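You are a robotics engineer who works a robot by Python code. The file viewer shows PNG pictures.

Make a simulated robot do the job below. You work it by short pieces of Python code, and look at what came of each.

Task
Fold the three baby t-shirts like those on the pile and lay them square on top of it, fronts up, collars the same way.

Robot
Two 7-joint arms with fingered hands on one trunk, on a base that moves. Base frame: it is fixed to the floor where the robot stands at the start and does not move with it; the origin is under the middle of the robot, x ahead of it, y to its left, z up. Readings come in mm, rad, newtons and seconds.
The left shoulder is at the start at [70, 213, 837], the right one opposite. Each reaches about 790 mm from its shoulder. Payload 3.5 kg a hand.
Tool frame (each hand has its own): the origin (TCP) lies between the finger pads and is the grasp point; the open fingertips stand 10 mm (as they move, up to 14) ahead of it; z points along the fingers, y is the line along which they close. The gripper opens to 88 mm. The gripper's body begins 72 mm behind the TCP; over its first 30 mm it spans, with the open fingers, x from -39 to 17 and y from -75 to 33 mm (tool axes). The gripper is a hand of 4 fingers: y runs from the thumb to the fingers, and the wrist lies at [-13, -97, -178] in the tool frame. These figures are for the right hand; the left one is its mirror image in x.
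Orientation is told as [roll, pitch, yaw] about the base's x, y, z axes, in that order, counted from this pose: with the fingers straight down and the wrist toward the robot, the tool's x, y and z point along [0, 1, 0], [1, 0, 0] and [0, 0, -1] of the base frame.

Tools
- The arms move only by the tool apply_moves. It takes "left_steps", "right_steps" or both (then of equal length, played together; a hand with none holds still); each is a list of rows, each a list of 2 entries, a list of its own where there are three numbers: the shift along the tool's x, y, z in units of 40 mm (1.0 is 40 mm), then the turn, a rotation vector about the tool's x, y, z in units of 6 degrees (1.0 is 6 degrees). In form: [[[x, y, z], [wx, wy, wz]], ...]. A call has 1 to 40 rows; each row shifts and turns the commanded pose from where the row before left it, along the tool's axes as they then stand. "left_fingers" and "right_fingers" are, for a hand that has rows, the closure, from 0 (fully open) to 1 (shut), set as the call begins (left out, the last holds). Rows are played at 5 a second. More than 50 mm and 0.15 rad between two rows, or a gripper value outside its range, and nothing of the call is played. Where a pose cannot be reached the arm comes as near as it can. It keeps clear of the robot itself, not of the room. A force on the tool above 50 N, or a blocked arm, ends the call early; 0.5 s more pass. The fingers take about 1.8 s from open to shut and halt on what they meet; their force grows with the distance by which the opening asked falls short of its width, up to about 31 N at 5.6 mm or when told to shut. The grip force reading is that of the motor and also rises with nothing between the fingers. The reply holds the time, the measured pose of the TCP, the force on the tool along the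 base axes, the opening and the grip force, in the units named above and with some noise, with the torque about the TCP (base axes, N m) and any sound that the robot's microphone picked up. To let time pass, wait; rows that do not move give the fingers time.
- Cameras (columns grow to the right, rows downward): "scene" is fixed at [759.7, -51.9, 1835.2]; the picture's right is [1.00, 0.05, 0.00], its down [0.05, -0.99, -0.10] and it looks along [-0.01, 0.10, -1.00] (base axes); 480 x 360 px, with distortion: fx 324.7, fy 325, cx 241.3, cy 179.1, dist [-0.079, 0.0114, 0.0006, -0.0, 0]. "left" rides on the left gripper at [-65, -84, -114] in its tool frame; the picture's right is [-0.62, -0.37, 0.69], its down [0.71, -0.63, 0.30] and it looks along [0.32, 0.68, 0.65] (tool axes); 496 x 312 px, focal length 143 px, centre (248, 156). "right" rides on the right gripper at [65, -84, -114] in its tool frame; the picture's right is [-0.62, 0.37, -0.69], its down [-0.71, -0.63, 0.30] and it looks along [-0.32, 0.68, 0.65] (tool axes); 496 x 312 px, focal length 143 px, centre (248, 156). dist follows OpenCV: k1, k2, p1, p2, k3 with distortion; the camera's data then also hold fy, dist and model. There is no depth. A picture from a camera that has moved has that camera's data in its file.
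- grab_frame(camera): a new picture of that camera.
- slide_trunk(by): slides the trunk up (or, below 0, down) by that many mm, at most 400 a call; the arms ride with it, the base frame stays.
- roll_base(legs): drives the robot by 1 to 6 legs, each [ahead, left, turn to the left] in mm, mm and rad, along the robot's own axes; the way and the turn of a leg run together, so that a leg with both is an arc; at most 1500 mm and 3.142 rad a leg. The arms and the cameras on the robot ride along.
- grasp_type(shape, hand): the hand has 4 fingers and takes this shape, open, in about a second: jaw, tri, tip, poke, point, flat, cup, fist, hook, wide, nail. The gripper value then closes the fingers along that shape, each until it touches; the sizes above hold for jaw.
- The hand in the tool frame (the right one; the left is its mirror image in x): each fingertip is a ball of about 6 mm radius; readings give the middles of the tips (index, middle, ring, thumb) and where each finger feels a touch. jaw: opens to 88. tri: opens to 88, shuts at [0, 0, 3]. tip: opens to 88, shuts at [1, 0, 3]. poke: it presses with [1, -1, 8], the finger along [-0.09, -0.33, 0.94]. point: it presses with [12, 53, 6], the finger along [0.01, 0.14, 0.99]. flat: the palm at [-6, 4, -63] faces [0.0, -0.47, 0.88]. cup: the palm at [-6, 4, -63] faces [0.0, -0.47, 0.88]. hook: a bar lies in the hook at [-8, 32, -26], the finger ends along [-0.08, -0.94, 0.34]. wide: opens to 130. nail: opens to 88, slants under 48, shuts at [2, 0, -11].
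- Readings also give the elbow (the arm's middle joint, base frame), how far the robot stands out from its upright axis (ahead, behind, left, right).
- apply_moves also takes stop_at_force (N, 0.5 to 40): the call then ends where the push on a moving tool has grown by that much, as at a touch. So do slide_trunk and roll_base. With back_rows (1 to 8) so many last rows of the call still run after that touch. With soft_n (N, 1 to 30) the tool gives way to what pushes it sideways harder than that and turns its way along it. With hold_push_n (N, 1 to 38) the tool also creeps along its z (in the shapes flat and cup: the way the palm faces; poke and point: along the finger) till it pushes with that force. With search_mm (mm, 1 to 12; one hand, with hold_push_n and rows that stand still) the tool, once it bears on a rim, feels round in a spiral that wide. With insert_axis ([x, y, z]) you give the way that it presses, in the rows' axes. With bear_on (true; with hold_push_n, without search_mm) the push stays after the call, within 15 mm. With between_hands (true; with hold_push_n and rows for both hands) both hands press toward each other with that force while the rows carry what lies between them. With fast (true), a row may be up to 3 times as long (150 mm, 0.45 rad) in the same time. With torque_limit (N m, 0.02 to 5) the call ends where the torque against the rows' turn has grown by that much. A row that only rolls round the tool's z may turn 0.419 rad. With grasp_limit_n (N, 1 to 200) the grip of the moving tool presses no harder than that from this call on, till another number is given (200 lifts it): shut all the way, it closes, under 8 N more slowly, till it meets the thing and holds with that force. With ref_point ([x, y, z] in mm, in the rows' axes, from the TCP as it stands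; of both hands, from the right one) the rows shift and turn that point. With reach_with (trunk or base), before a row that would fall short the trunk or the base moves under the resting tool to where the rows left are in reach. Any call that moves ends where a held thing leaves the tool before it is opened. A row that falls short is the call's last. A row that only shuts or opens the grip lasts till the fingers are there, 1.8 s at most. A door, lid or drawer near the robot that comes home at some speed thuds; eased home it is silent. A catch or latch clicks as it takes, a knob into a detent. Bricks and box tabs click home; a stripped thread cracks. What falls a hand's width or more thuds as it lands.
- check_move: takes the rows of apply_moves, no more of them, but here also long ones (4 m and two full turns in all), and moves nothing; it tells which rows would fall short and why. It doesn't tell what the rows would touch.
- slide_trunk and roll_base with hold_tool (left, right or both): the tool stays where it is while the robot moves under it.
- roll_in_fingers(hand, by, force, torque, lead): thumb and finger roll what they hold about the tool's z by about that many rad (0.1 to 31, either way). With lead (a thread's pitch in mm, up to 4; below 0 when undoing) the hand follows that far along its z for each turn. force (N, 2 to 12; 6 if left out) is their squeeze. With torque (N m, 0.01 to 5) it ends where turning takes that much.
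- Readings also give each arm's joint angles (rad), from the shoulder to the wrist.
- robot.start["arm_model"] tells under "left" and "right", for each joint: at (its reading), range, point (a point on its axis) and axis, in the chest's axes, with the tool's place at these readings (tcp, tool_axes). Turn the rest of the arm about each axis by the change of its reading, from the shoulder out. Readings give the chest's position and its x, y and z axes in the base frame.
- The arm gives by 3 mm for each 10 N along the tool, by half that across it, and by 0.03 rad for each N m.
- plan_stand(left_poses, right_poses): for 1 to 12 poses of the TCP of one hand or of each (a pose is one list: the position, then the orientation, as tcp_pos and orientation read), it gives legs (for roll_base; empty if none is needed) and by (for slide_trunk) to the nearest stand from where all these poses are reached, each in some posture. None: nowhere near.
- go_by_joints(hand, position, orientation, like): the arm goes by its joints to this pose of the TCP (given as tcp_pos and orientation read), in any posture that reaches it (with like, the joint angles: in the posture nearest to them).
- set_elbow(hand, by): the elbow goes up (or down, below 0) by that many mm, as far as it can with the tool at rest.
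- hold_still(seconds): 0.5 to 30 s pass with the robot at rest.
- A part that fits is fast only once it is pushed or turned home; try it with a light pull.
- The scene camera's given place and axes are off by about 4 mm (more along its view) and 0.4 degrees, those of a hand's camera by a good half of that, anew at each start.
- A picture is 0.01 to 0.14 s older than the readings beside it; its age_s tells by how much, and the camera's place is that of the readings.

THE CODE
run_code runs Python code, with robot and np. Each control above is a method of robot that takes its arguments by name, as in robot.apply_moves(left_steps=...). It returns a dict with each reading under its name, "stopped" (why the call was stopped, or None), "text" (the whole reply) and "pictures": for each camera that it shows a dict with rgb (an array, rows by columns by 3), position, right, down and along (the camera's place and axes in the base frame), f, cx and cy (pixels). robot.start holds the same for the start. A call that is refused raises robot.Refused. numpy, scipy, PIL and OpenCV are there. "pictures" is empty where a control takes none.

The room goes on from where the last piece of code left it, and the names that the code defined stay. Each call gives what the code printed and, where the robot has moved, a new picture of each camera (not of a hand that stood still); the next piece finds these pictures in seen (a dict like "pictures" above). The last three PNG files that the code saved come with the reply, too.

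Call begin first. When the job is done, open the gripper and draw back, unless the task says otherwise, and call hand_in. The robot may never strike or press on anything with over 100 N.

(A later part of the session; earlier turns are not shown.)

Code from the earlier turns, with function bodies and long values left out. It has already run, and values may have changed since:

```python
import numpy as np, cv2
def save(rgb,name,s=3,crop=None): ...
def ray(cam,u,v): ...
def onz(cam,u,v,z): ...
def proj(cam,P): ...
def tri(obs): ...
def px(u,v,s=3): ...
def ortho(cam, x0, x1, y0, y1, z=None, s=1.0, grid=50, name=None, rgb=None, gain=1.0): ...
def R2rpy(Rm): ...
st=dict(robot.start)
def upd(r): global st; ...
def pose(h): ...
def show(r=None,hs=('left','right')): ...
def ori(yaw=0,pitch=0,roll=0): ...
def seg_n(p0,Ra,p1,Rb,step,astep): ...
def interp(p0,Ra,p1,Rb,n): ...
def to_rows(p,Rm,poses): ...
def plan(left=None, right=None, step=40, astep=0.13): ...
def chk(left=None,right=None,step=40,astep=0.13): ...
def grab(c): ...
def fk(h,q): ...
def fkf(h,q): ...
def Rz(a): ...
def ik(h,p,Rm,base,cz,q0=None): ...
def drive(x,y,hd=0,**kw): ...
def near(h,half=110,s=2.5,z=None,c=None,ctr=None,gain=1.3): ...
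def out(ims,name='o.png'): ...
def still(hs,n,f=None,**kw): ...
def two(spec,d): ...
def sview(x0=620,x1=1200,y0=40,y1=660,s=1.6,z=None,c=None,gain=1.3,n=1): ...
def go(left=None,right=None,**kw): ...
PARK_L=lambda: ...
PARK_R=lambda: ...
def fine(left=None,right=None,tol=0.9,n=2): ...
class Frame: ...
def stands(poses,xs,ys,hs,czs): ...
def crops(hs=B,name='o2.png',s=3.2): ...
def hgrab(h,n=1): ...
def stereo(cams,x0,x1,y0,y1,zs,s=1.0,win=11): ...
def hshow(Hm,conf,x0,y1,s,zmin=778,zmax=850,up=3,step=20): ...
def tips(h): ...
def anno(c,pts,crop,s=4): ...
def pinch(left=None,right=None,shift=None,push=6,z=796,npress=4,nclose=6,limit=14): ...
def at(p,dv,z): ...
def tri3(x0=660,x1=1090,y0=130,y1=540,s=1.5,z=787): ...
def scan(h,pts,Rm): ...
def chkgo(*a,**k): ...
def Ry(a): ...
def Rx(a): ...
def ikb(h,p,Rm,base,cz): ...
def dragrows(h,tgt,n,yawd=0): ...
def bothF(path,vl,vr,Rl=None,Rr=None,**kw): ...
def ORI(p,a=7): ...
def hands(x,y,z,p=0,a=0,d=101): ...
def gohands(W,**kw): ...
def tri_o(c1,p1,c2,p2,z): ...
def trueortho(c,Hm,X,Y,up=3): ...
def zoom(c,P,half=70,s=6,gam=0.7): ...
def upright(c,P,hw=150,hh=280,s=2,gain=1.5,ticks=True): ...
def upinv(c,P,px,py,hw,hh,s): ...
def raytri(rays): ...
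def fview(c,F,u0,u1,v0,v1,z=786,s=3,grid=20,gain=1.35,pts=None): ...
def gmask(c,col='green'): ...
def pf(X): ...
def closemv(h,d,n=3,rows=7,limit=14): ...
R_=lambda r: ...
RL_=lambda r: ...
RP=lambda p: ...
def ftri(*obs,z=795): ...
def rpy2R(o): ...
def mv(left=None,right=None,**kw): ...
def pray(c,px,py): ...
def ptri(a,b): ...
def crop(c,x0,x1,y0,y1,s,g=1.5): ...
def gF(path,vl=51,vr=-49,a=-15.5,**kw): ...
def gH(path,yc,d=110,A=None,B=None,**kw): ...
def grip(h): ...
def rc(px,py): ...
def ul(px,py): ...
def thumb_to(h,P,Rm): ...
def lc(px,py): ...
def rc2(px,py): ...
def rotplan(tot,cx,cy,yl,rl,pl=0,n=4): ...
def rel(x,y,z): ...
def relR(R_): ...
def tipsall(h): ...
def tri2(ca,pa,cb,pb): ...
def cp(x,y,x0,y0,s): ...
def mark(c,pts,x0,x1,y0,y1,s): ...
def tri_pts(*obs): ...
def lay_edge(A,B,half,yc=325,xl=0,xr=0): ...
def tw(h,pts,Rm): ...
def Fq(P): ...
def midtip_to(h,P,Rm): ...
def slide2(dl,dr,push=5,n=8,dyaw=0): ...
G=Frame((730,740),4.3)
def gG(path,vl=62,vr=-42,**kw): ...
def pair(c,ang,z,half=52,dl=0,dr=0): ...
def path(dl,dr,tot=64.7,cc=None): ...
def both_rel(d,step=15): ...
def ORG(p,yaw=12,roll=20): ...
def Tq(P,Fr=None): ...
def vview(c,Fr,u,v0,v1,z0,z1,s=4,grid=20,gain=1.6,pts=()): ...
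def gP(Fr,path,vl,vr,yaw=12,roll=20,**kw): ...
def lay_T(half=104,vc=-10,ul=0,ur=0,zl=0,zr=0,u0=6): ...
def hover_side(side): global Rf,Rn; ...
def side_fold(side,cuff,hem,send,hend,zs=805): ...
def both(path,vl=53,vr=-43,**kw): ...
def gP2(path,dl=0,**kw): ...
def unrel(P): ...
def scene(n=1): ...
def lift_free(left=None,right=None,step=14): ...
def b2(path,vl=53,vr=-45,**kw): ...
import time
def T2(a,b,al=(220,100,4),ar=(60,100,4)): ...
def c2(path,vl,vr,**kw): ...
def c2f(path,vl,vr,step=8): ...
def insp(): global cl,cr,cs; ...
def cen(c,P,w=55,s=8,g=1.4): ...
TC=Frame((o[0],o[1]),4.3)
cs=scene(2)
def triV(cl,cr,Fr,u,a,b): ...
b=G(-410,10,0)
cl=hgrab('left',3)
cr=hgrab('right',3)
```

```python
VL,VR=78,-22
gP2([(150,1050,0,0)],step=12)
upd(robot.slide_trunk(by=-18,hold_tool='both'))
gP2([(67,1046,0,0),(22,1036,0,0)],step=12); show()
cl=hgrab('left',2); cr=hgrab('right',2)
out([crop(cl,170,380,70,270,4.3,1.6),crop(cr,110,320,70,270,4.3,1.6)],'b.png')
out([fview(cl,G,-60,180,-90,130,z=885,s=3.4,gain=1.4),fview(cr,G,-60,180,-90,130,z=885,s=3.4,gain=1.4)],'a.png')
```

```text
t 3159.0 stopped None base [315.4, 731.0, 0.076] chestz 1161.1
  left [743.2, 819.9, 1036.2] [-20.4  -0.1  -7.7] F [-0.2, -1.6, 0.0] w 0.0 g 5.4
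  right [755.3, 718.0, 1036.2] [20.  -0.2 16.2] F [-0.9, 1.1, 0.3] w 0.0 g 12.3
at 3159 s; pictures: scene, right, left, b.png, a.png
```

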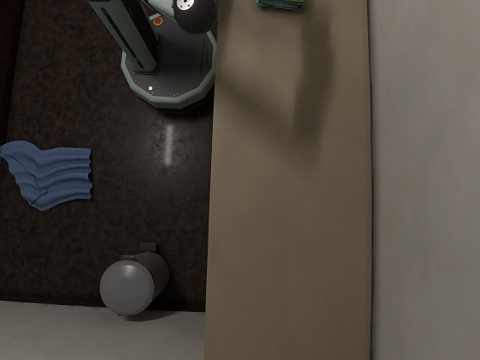

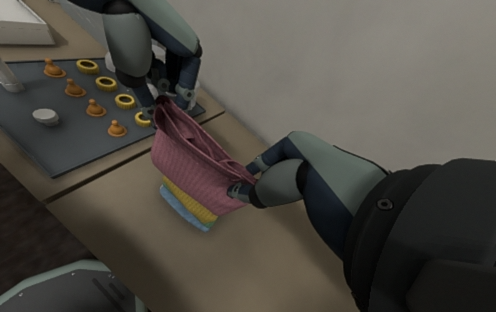

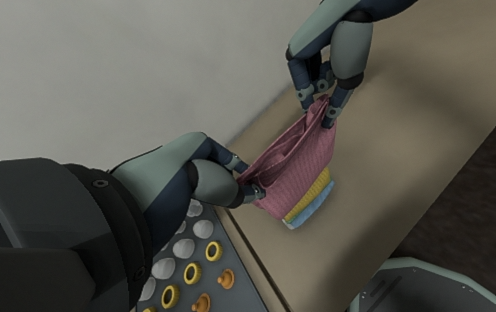

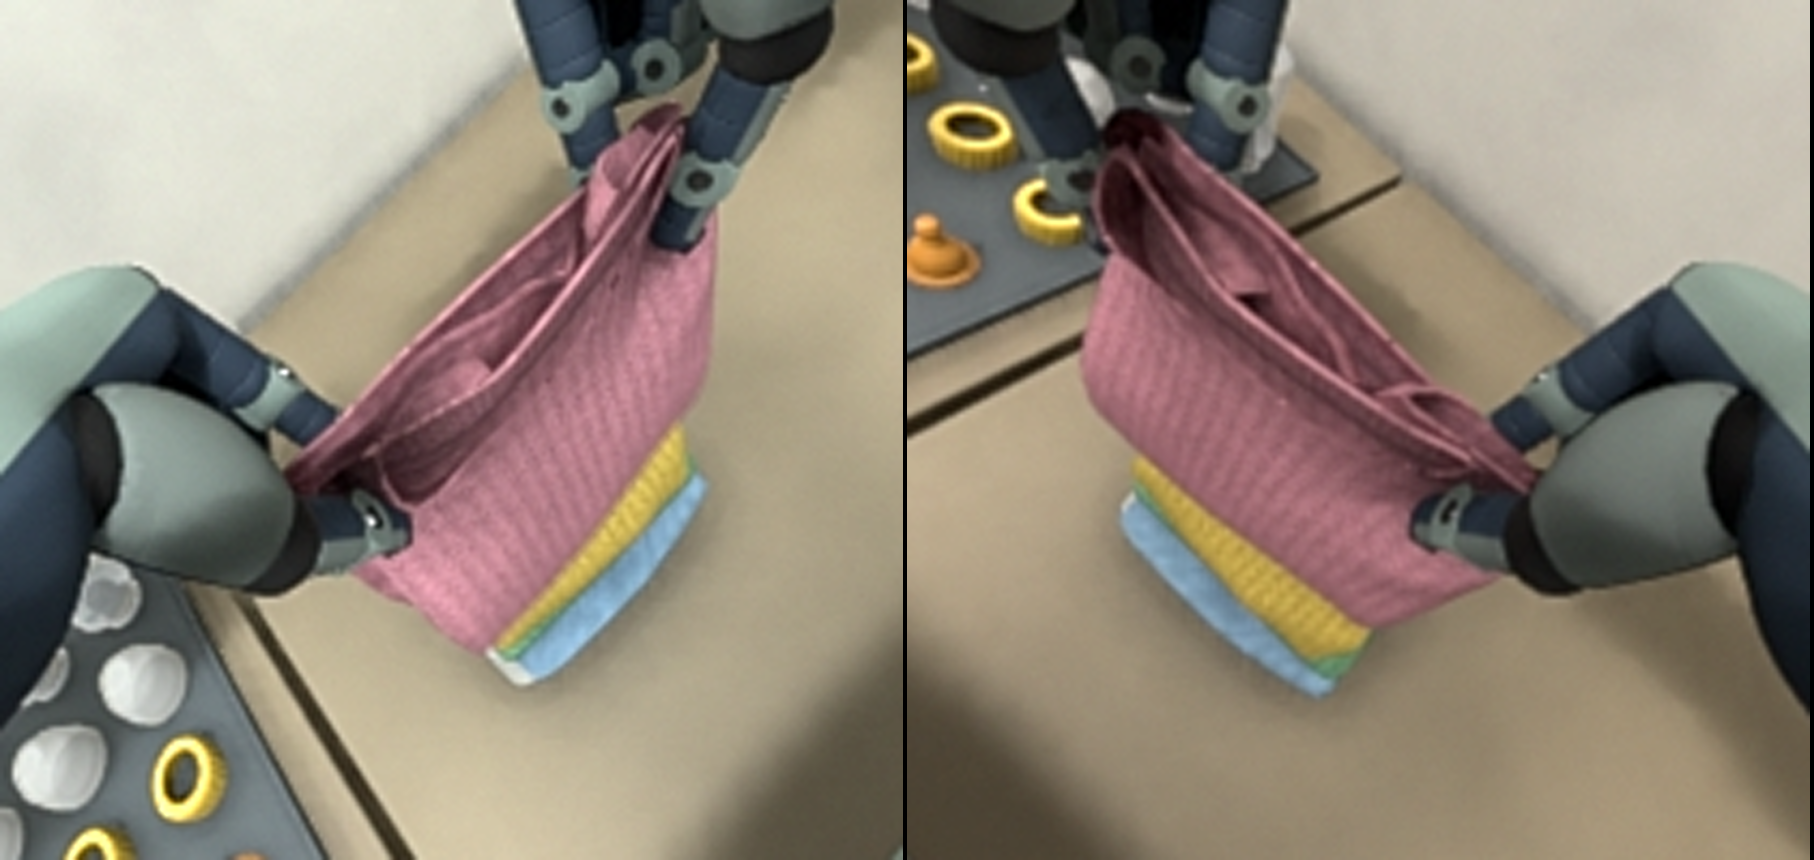

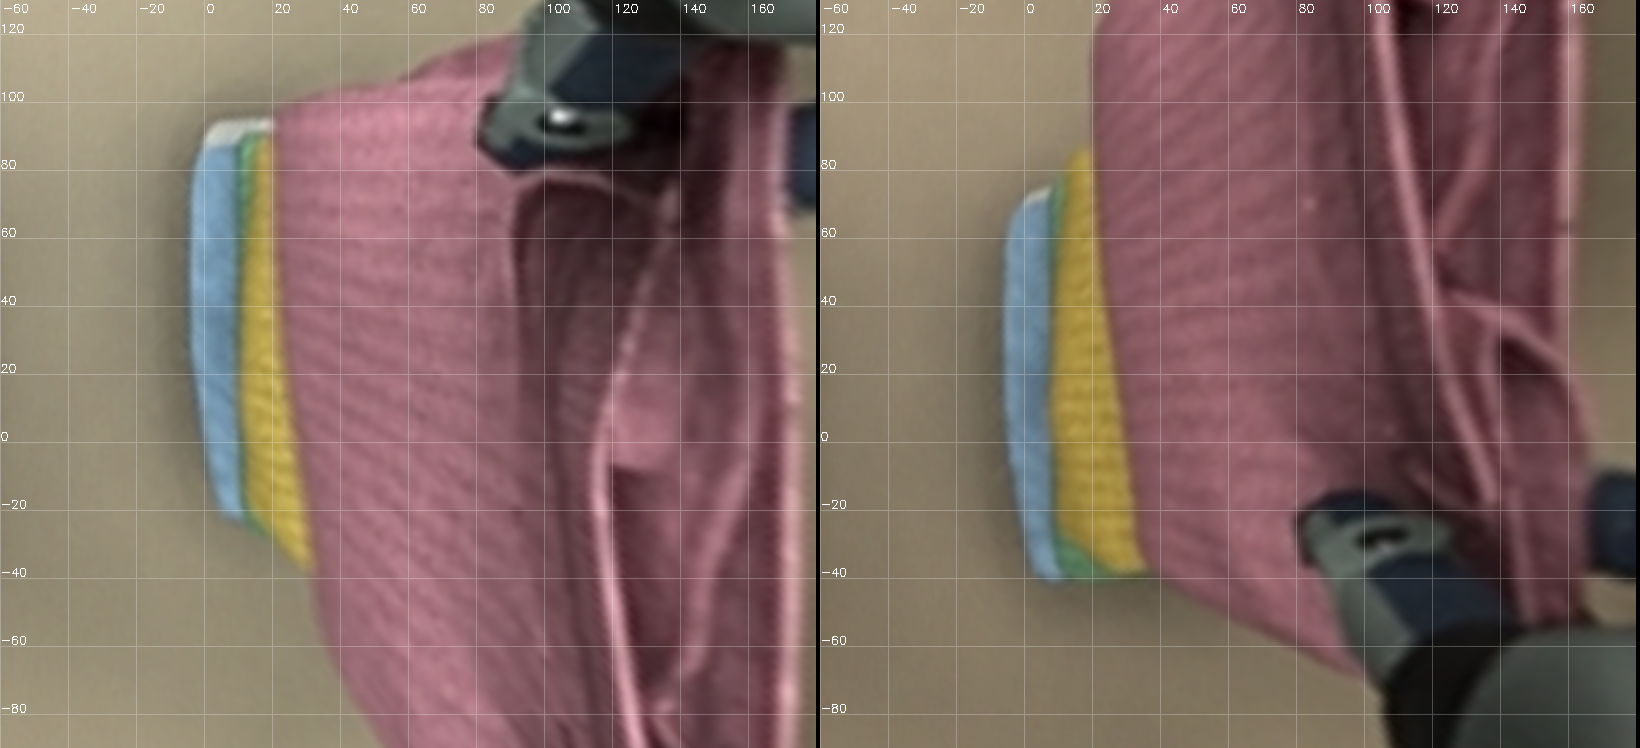

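```python
VL,VR=77,-23
gP2([(20,1012,3,2),(22,1000,6,2)],step=6); show()
cl=hgrab('left',2); cr=hgrab('right',2)
out([crop(cl,170,380,70,270,4.3,1.6),crop(cr,110,320,70,270,4.3,1.6)],'b.png')
gP2([(38,994,13,2),(67,979,25,1)],step=8); show()
cl=hgrab('left',2); cr=hgrab('right',2)
out([crop(cl,170,420,70,300,3.7,1.6),crop(cr,80,330,70,300,3.7,1.6)],'c.png')
out([fview(cl,G,-60,180,-90,130,z=885,s=3.4,gain=1.4),fview(cr,G,-60,180,-90,130,z=885,s=3.4,gain=1.4)],'a.png')
```

```text
t 3161.3 stopped None base [315.4, 731.0, 0.076] chestz 1160.1
  left [748.2, 817.1, 998.8] [-21.4   5.7  -8.1] F [-0.1, 0.0, -0.5] w 0.0 g 4.9
  right [749.3, 722.1, 1000.8] [21.3  6.2 16.3] F [0.4, -0.1, 0.5] w 0.0 g 12.2
t 3163.5 stopped None base [315.4, 731.0, 0.076] chestz 1161.6
  left [792.5, 824.1, 979.8] [-25.5  24.8  -8.7] F [1.0, -1.5, 0.1] w 0.0 g 5.4
  right [798.5, 721.5, 979.1] [25.6 24.1 17.8] F [0.1, 0.4, 0.0] w 0.0 g 12.4
at 3164 s; pictures: scene, right, left, b.png, c.png, a.png
```

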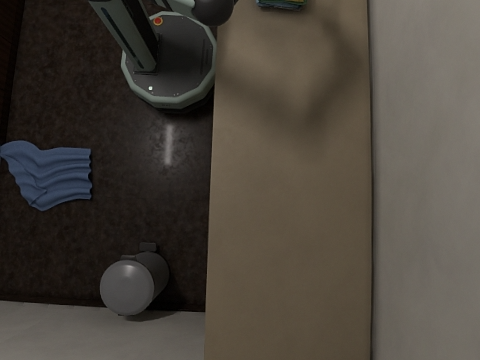

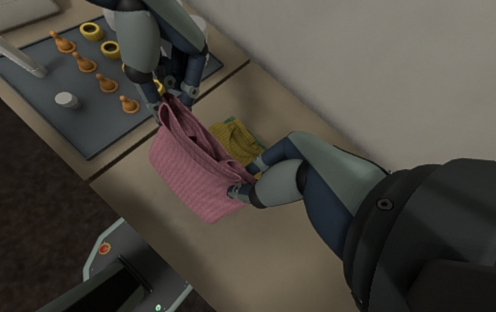

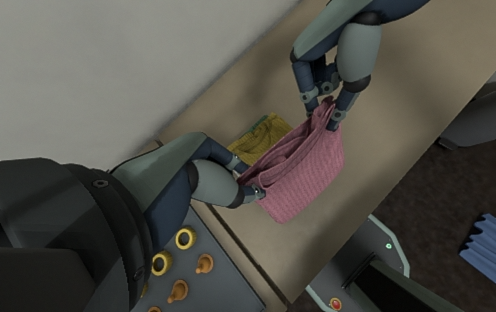

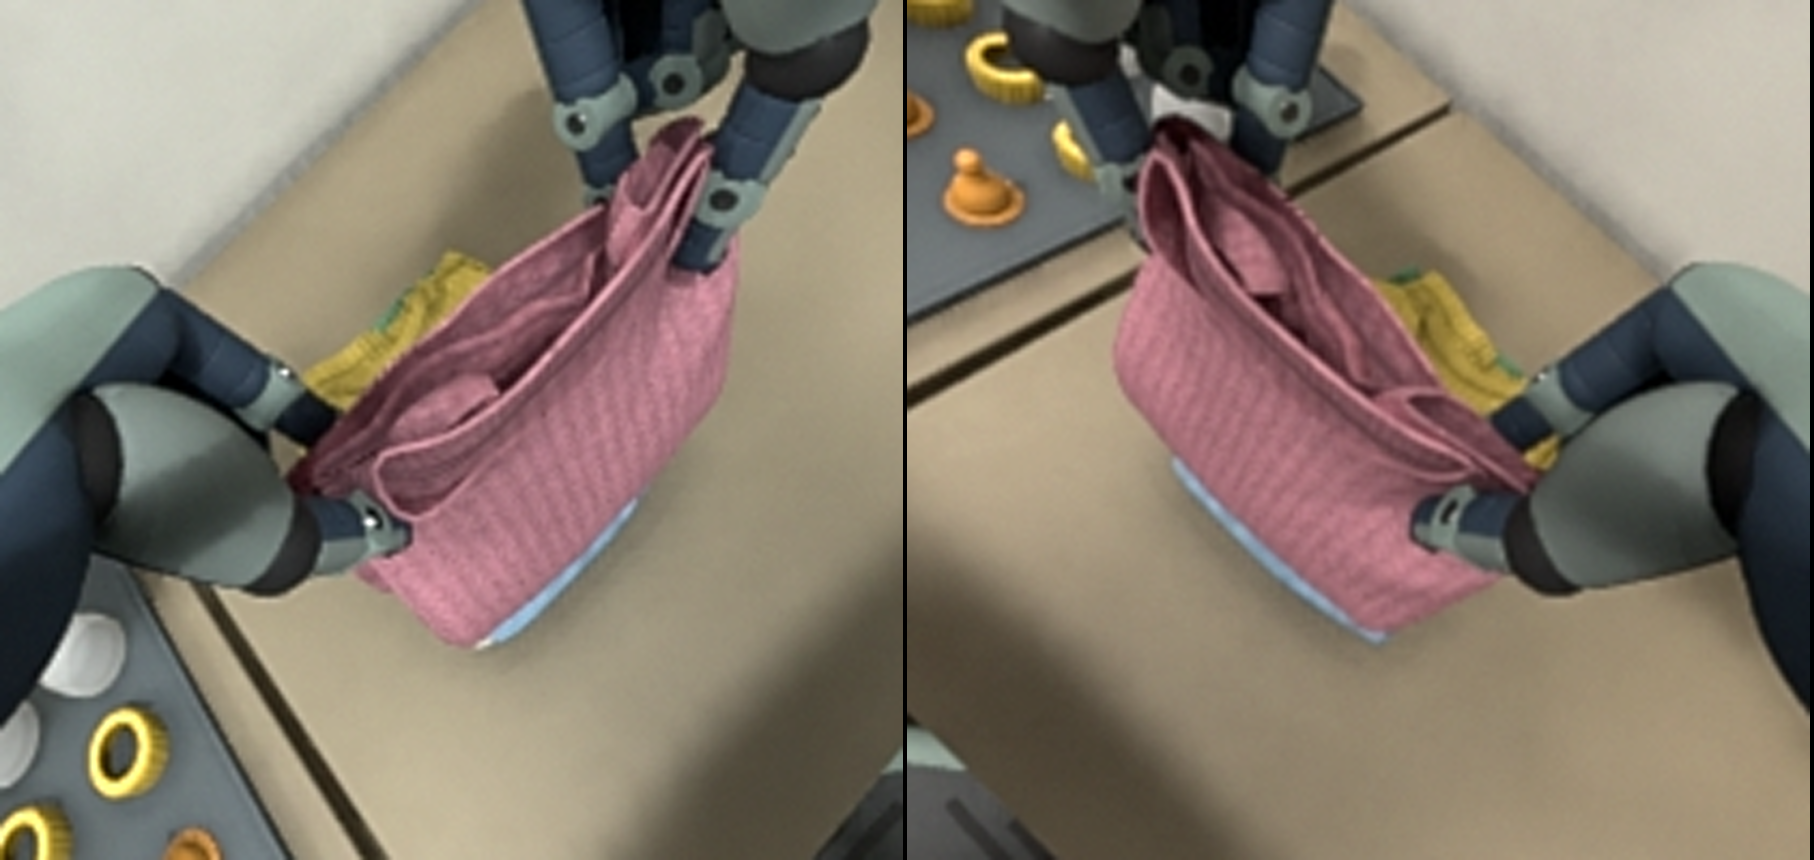

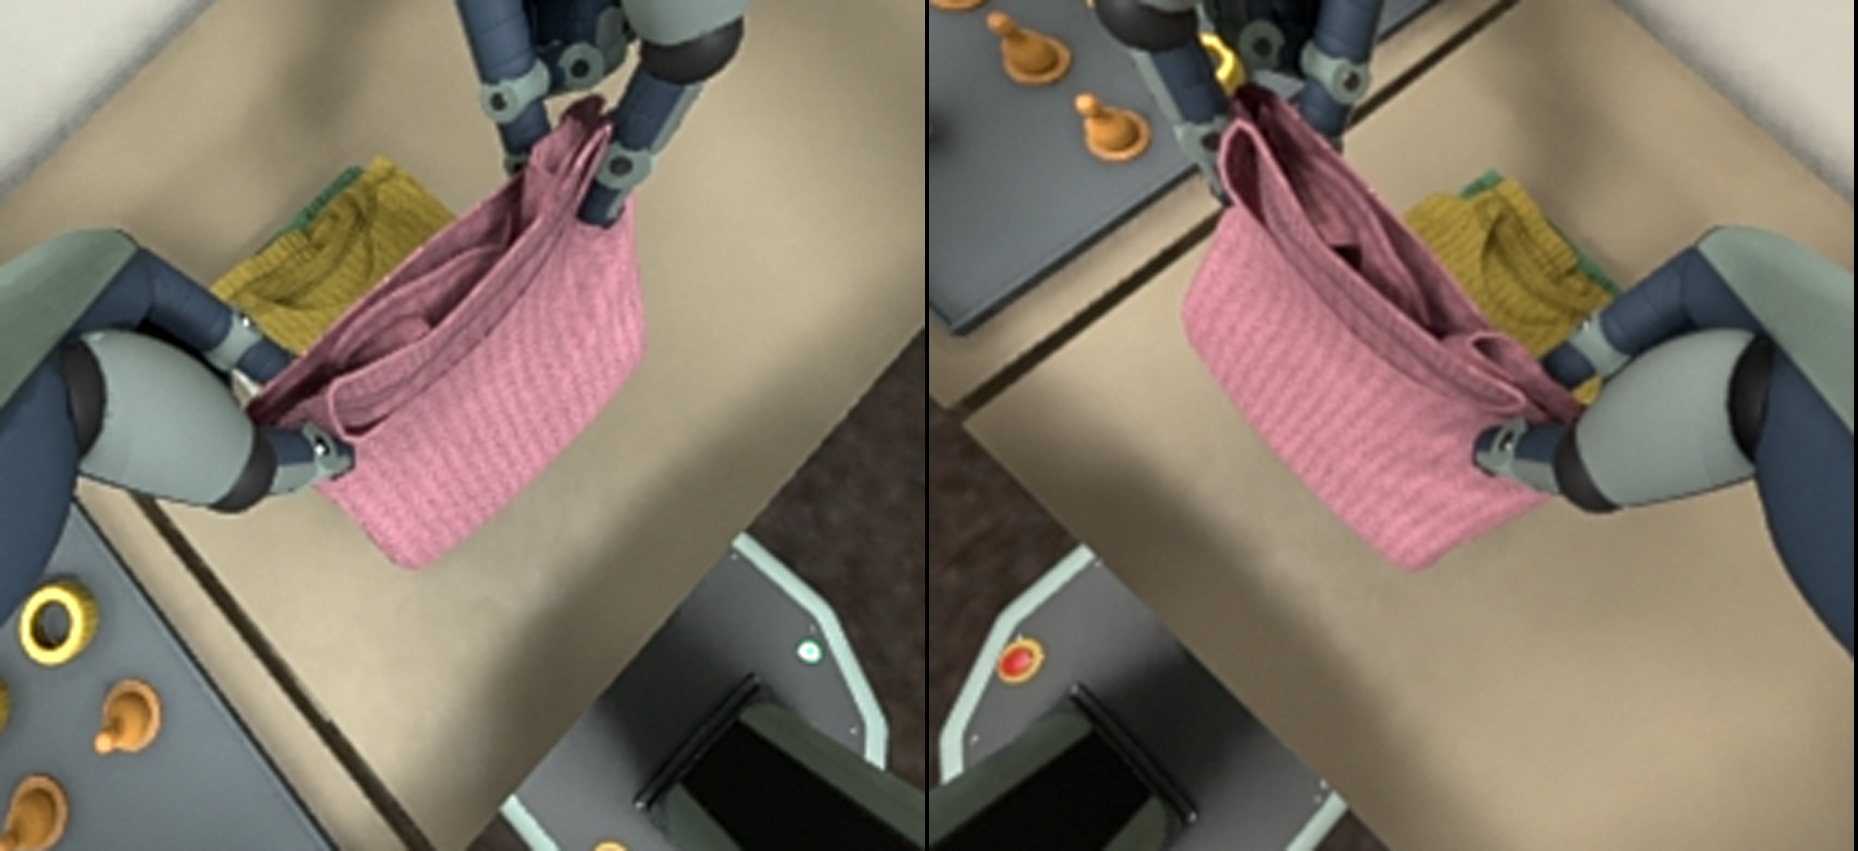

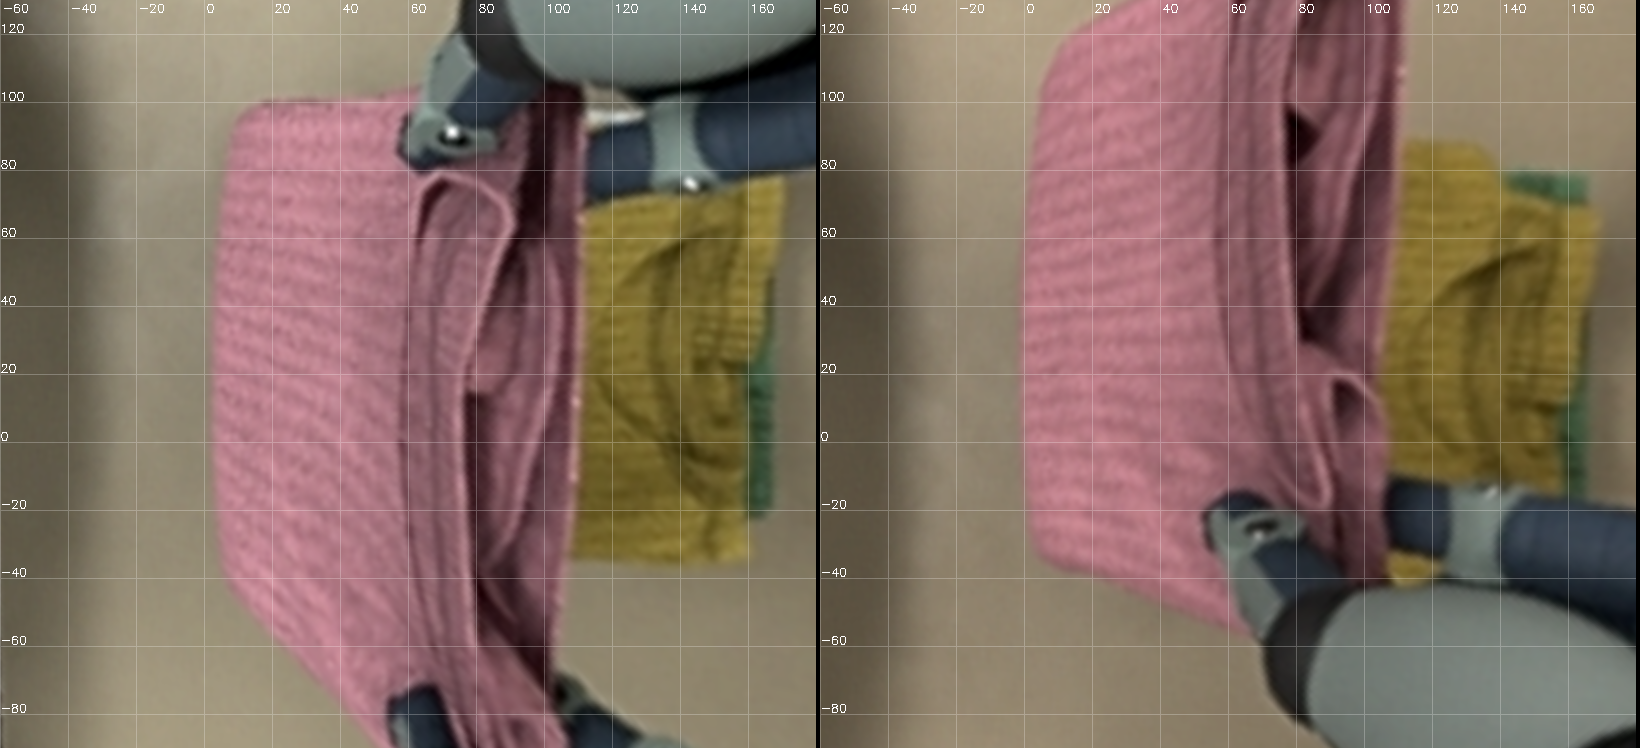

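```python
VL,VR=76,-24
gP2([(100,955,38,0)],step=8); show()
upd(robot.roll_base(legs=[[45,0,0]],hold_tool='both')); upd(robot.slide_trunk(by=-70,hold_tool='both')); show()
gP2([(125,926,50,0)],step=8); show()
print(Tq(pose('left')[0],G),Tq(pose('right')[0],G))
cl=hgrab('left',2); cr=hgrab('right',2)
out([crop(cl,170,420,70,300,3.7,1.6),crop(cr,80,330,70,300,3.7,1.6)],'c.png')
out([fview(cl,G,-30,210,-90,130,z=895,s=3.4,gain=1.4),fview(cr,G,-30,210,-90,130,z=895,s=3.4,gain=1.4)],'a.png')
```

```text
t 3165.2 stopped None base [315.4, 731.0, 0.076] chestz 1164.6
  left [826.2, 822.4, 953.9] [-29.   36.7 -10.9] F [-0.2, -1.2, -0.7] w 0.0 g 4.7
  right [831.8, 722.9, 953.5] [29.2 37.2 19.1] F [0.1, 1.1, 0.1] w 0.0 g 12.1
t 3168.6 stopped None base [366.7, 734.8, 0.074] chestz 1098.1
  left [826.5, 821.6, 956.8] [-29.1  36.9 -10.8] F [0.3, -1.0, 0.0] w 0.0 g 5.5
  right [831.8, 723.1, 954.8] [29.2 37.1 19. ] F [-0.4, 0.9, -0.1] w 0.0 g 11.5
t 3170.0 stopped None base [366.7, 734.8, 0.074] chestz 1095.5
  left [848.4, 826.3, 924.1] [-34.   48.3 -14.2] F [-0.6, -0.2, 0.1] w 0.0 g 5.5
  right [856.7, 726.4, 925.6] [33.5 48.3 22.3] F [-1.0, 0.5, -0.8] w 0.0 g 12.3
[124.5  77.2 924.1] [125.3 -23.1 925.6]
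at 3170 s; pictures: scene, right, left, c.png, a.png
```

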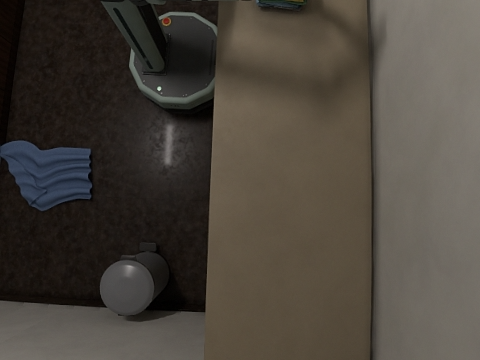

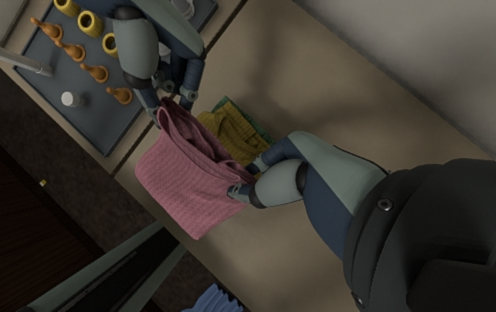

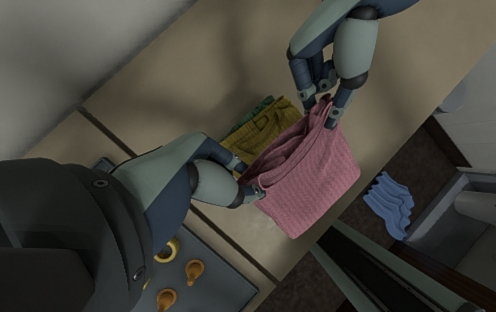

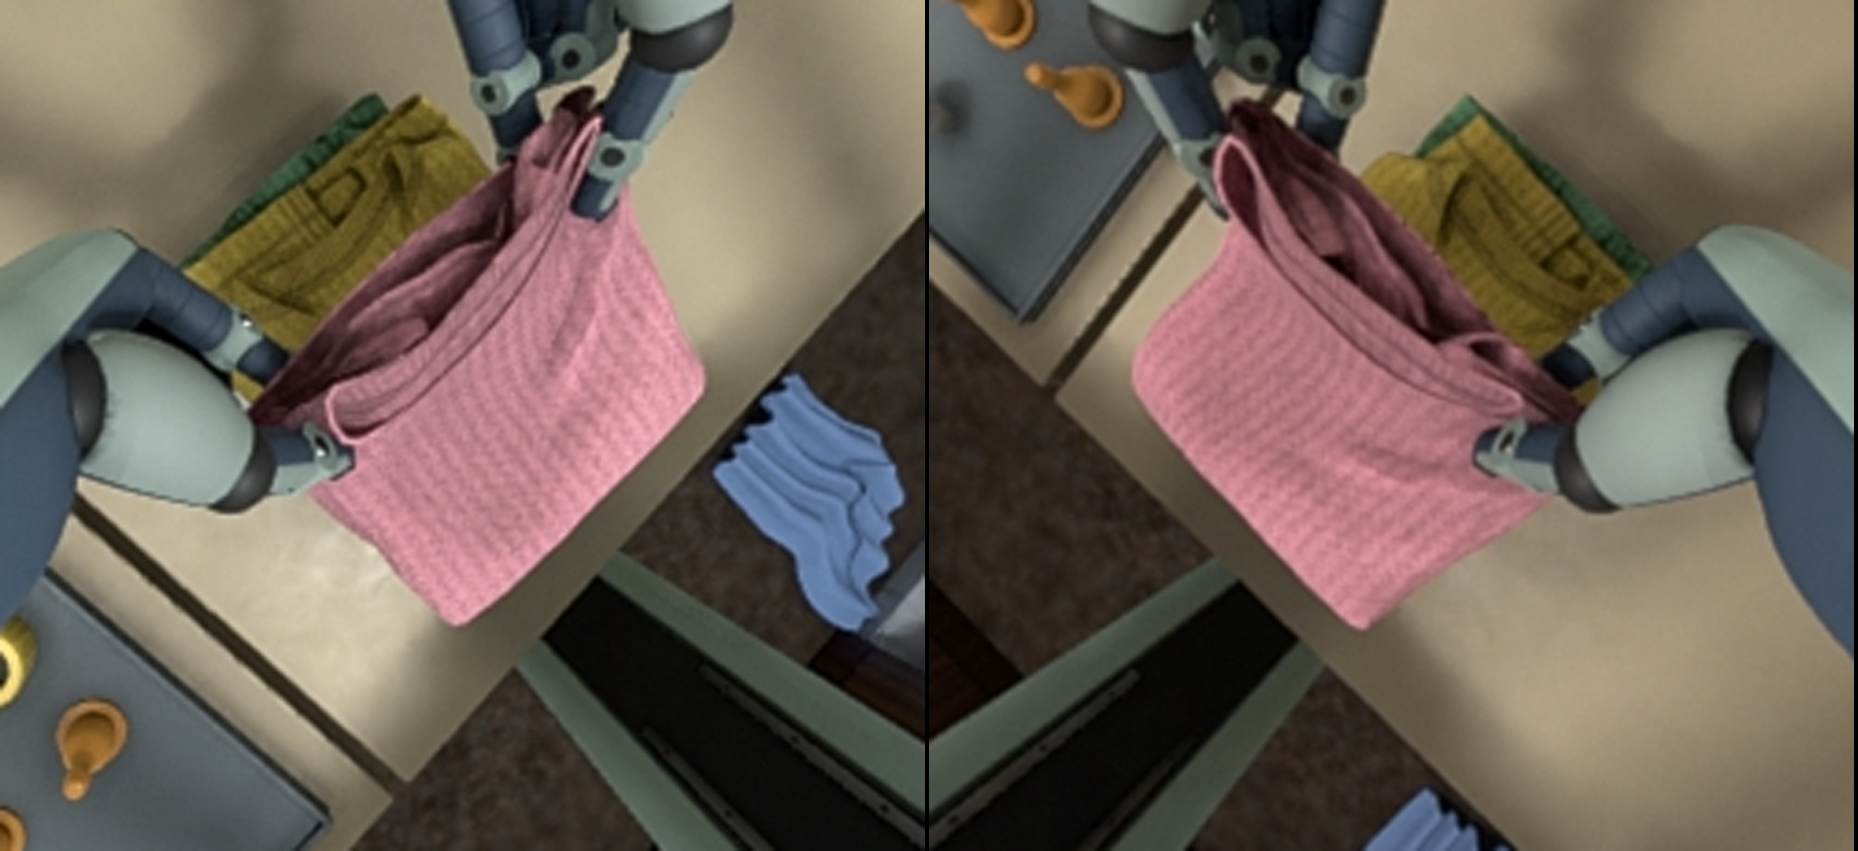

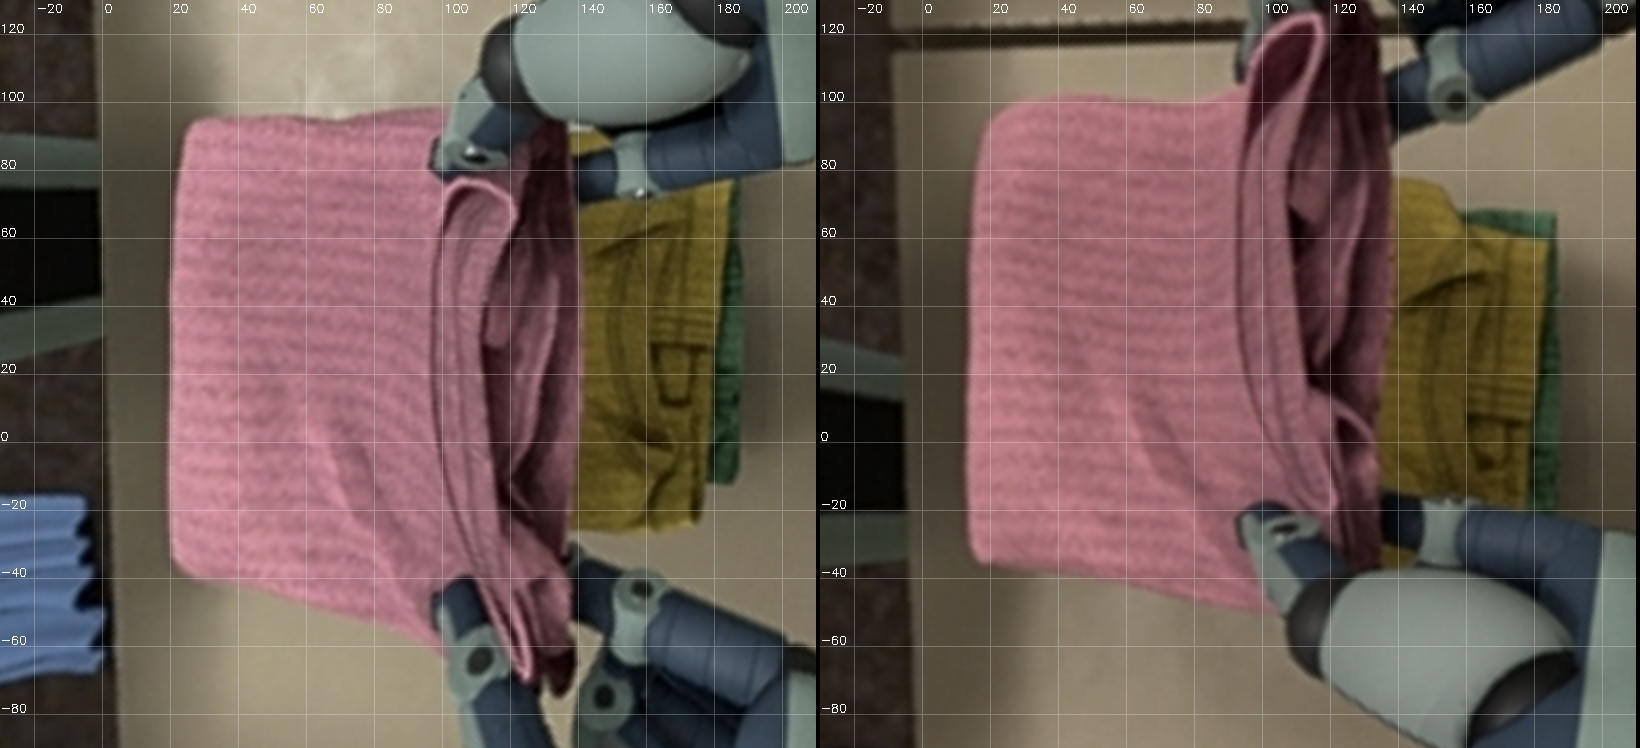

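```python
print(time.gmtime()[3:6]); still(('left','right'),1); show()
print(Tq(pose('left')[0],G),Tq(pose('right')[0],G))
assert abs(Tq(pose('left')[0],G)[0]-125)<8 and pose('left')[0][2]>915
gP2([(139,902,58,0),(143,891,60,0)],step=6,stop_at_force=4); show()
print(Tq(pose('left')[0],G),Tq(pose('right')[0],G),[Tq(t,G) for h in ('left','right') for t in tips(h)])
cl=hgrab('left',2); cr=hgrab('right',2)
out([crop(cl,170,420,70,300,3.7,1.6),crop(cr,80,330,70,300,3.7,1.6)],'c.png')
out([fview(cl,G,-30,210,-90,130,z=890,s=3.4,gain=1.4),fview(cr,G,-30,210,-90,130,z=890,s=3.4,gain=1.4)],'a.png')
```

```text
(13, 32, 49)
t 3170.3 stopped None base [366.7, 734.8, 0.074] chestz 1095.5
  left [848.9, 826.6, 923.9] [-34.   48.3 -14.1] F [0.2, -0.5, 0.2] w 0.0 g 5.3
  right [857.2, 726.5, 925.4] [33.4 48.4 22.3] F [-0.4, 1.2, 0.8] w 0.0 g 11.9
[125.1  77.4 923.9] [125.8 -23.  925.4]
t 3172.9 stopped None base [366.7, 734.8, 0.074] chestz 1096.4
  left [867.5, 826.4, 891.3] [-39.8  58.3 -18.8] F [0.0, -0.9, 0.1] w 0.0 g 4.8
  right [874.3, 726.5, 891.7] [40.  58.2 27.4] F [0.4, 1.2, -0.4] w 0.0 g 12.0
[143.6  75.8 891.3] [142.9 -24.3 891.7] [array([142.5,  72.2, 888.2]), array([135.1,  80.4, 899.3]), array([141.9, -21.5, 887.9]), array([135.2, -28.1, 899.9])]
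at 3173 s; pictures: scene, right, left, c.png, a.png
```

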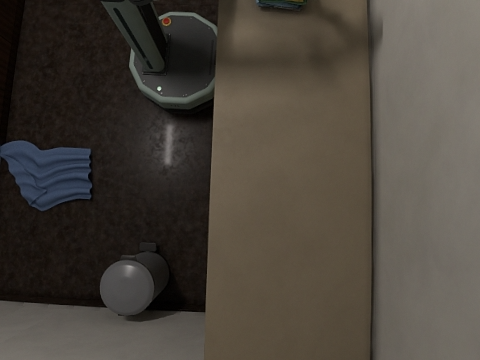

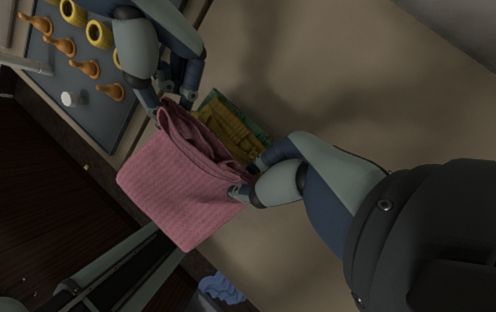

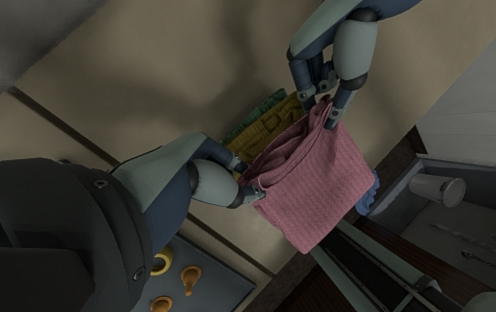

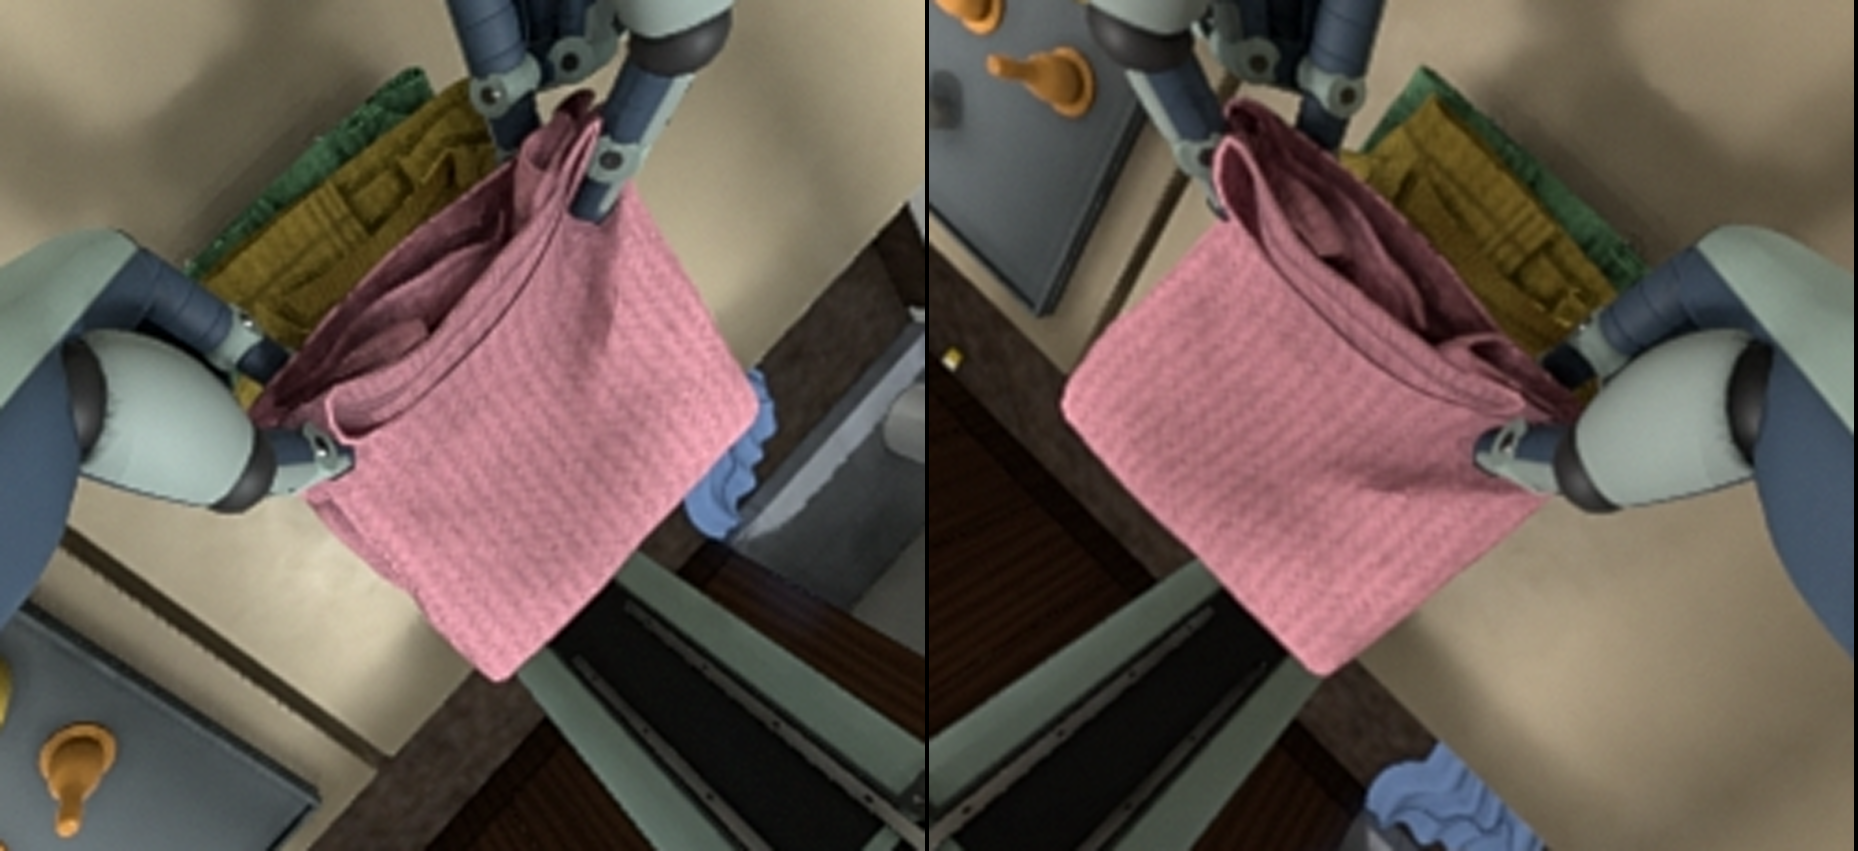

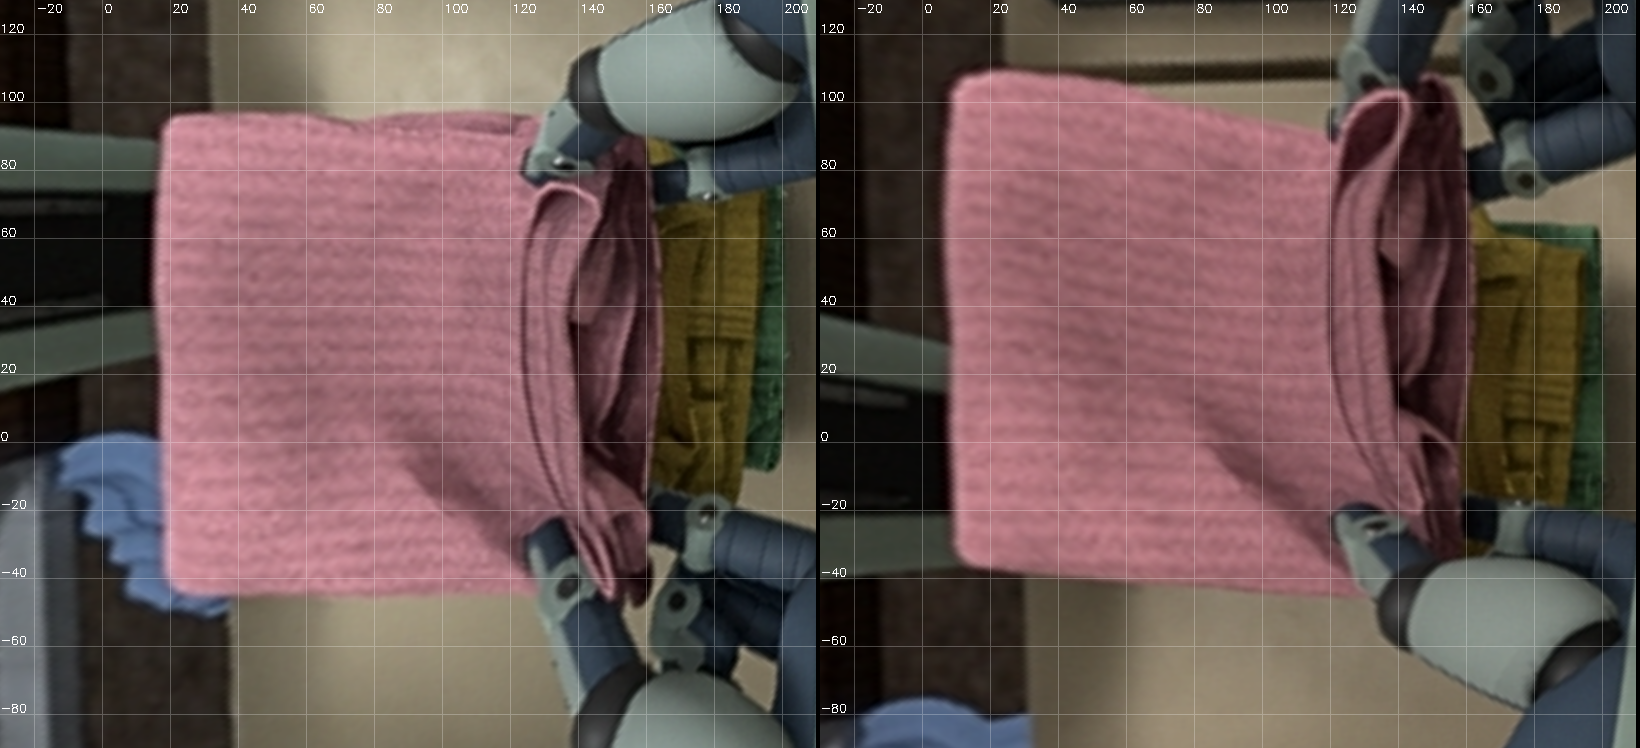

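```python
still(('left','right'),4,f=0.74); show()
def side(u,d,z,p=60,step=6):
    lift_free(left=[(G(u,76+d,z),ORG(p)[0])],right=[(G(u,-24-d,z),ORG(p)[1])],step=step)
side(146,14,889); side(150,36,889); show()
cl=hgrab('left',1); cr=hgrab('right',1)
out([fview(cl,G,-30,210,-90,130,z=885,s=3.4,gain=1.4),fview(cr,G,-30,210,-90,130,z=885,s=3.4,gain=1.4)],'a.png')
```

```text
t 3175.1 stopped None base [366.7, 734.8, 0.074] chestz 1096.4
  left [867.5, 826.7, 891.3] [-39.8  58.3 -18.8] F [-0.5, -1.6, 0.2] w 23.2 g 0.0
  right [874.2, 727.3, 890.5] [40.1 58.1 27.4] F [-0.5, -0.5, 0.5] w 24.0 g 0.0
t 3177.4 stopped None base [366.7, 734.8, 0.074] chestz 1096.4
  left [872.3, 863.1, 886.7] [-40.3  57.8 -19.3] F [0.4, -0.4, -0.2] w 23.2 g 0.1
  right [884.1, 692.3, 888.0] [39.8 57.8 27.4] F [0.7, 0.4, 0.8] w 24.0 g 0.2
at 3178 s; pictures: scene, right, left, a.png
```

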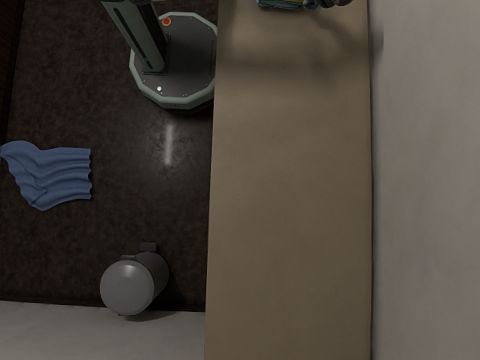

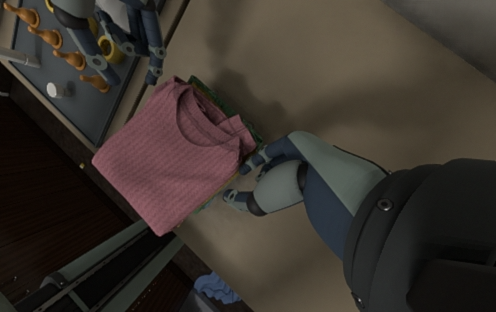

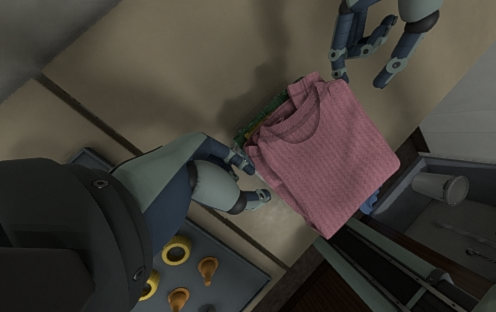

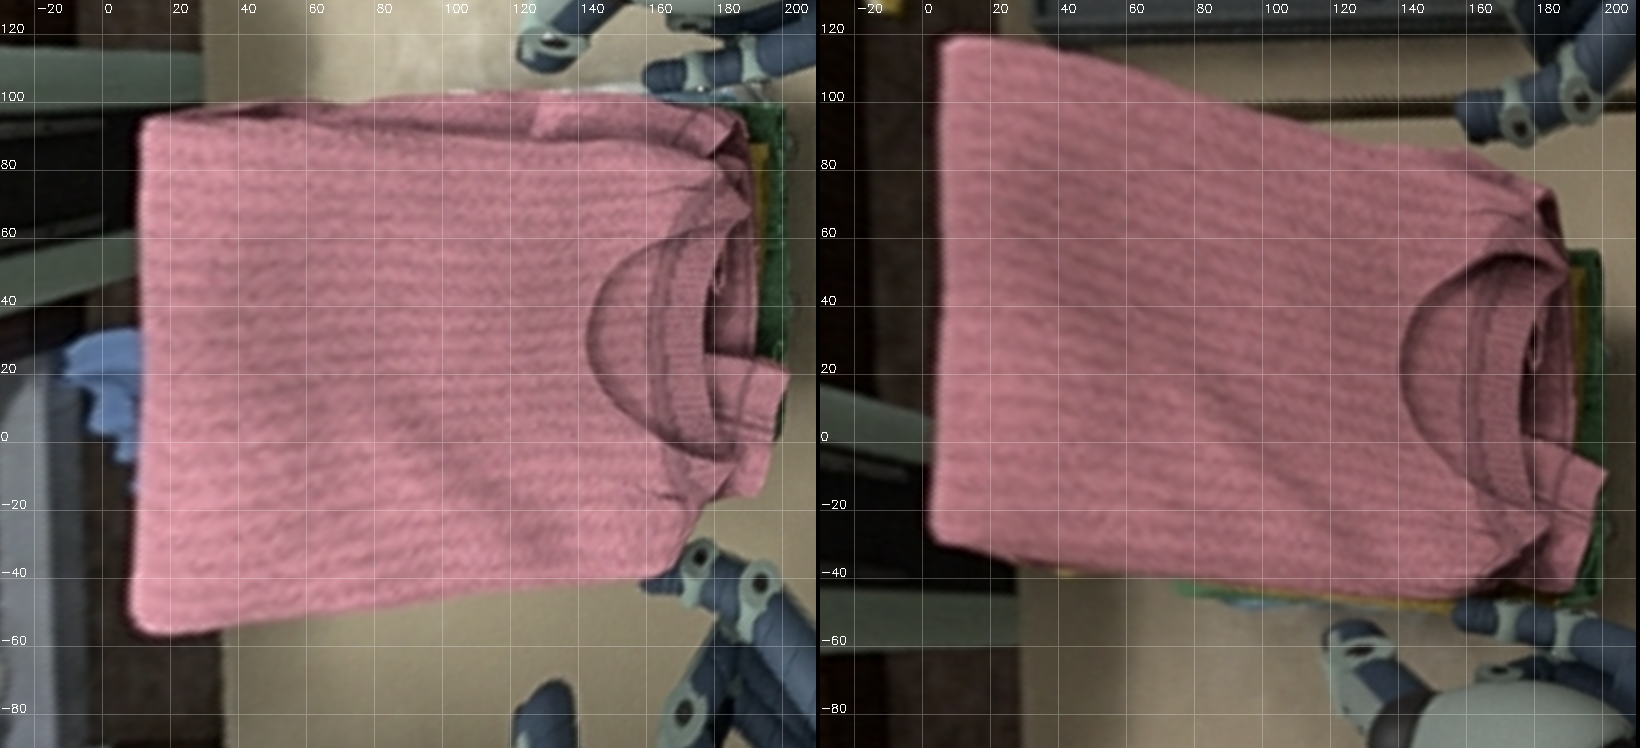

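```python
side(153,48,892); side(155,50,950,50,step=14)
go(left=[(G(170,110,1010),ORG(20)[0]),(G(175,100,1030),ORG(0)[0])],right=[(G(170,-58,1010),ORG(20)[1]),(G(175,-48,1030),ORG(0)[1])],quiet=True); show()
cl=hgrab('left',3); cr=hgrab('right',3)
out([fview(cl,G,-20,220,-90,130,z=890,s=3.6,gain=1.4),fview(cr,G,-20,220,-90,130,z=890,s=3.6,gain=1.4)],'a.png')
out([fview(cl,G,-20,220,-90,130,z=800,s=3.6,gain=1.4),fview(cr,G,-20,220,-90,130,z=800,s=3.6,gain=1.4)],'b.png')
```

```text
t 3182.2 stopped None base [366.7, 734.8, 0.074] chestz 1094.9
  left [897.1, 853.8, 1028.4] [-20.3  -0.1  -7.7] F [0.4, -0.2, -0.2] w 23.2 g 0.0
  right [909.1, 704.6, 1030.8] [20.1  0.1 16. ] F [-0.3, 0.1, -0.8] w 24.0 g 0.1
at 3182 s; pictures: scene, right, left, a.png, b.png
```

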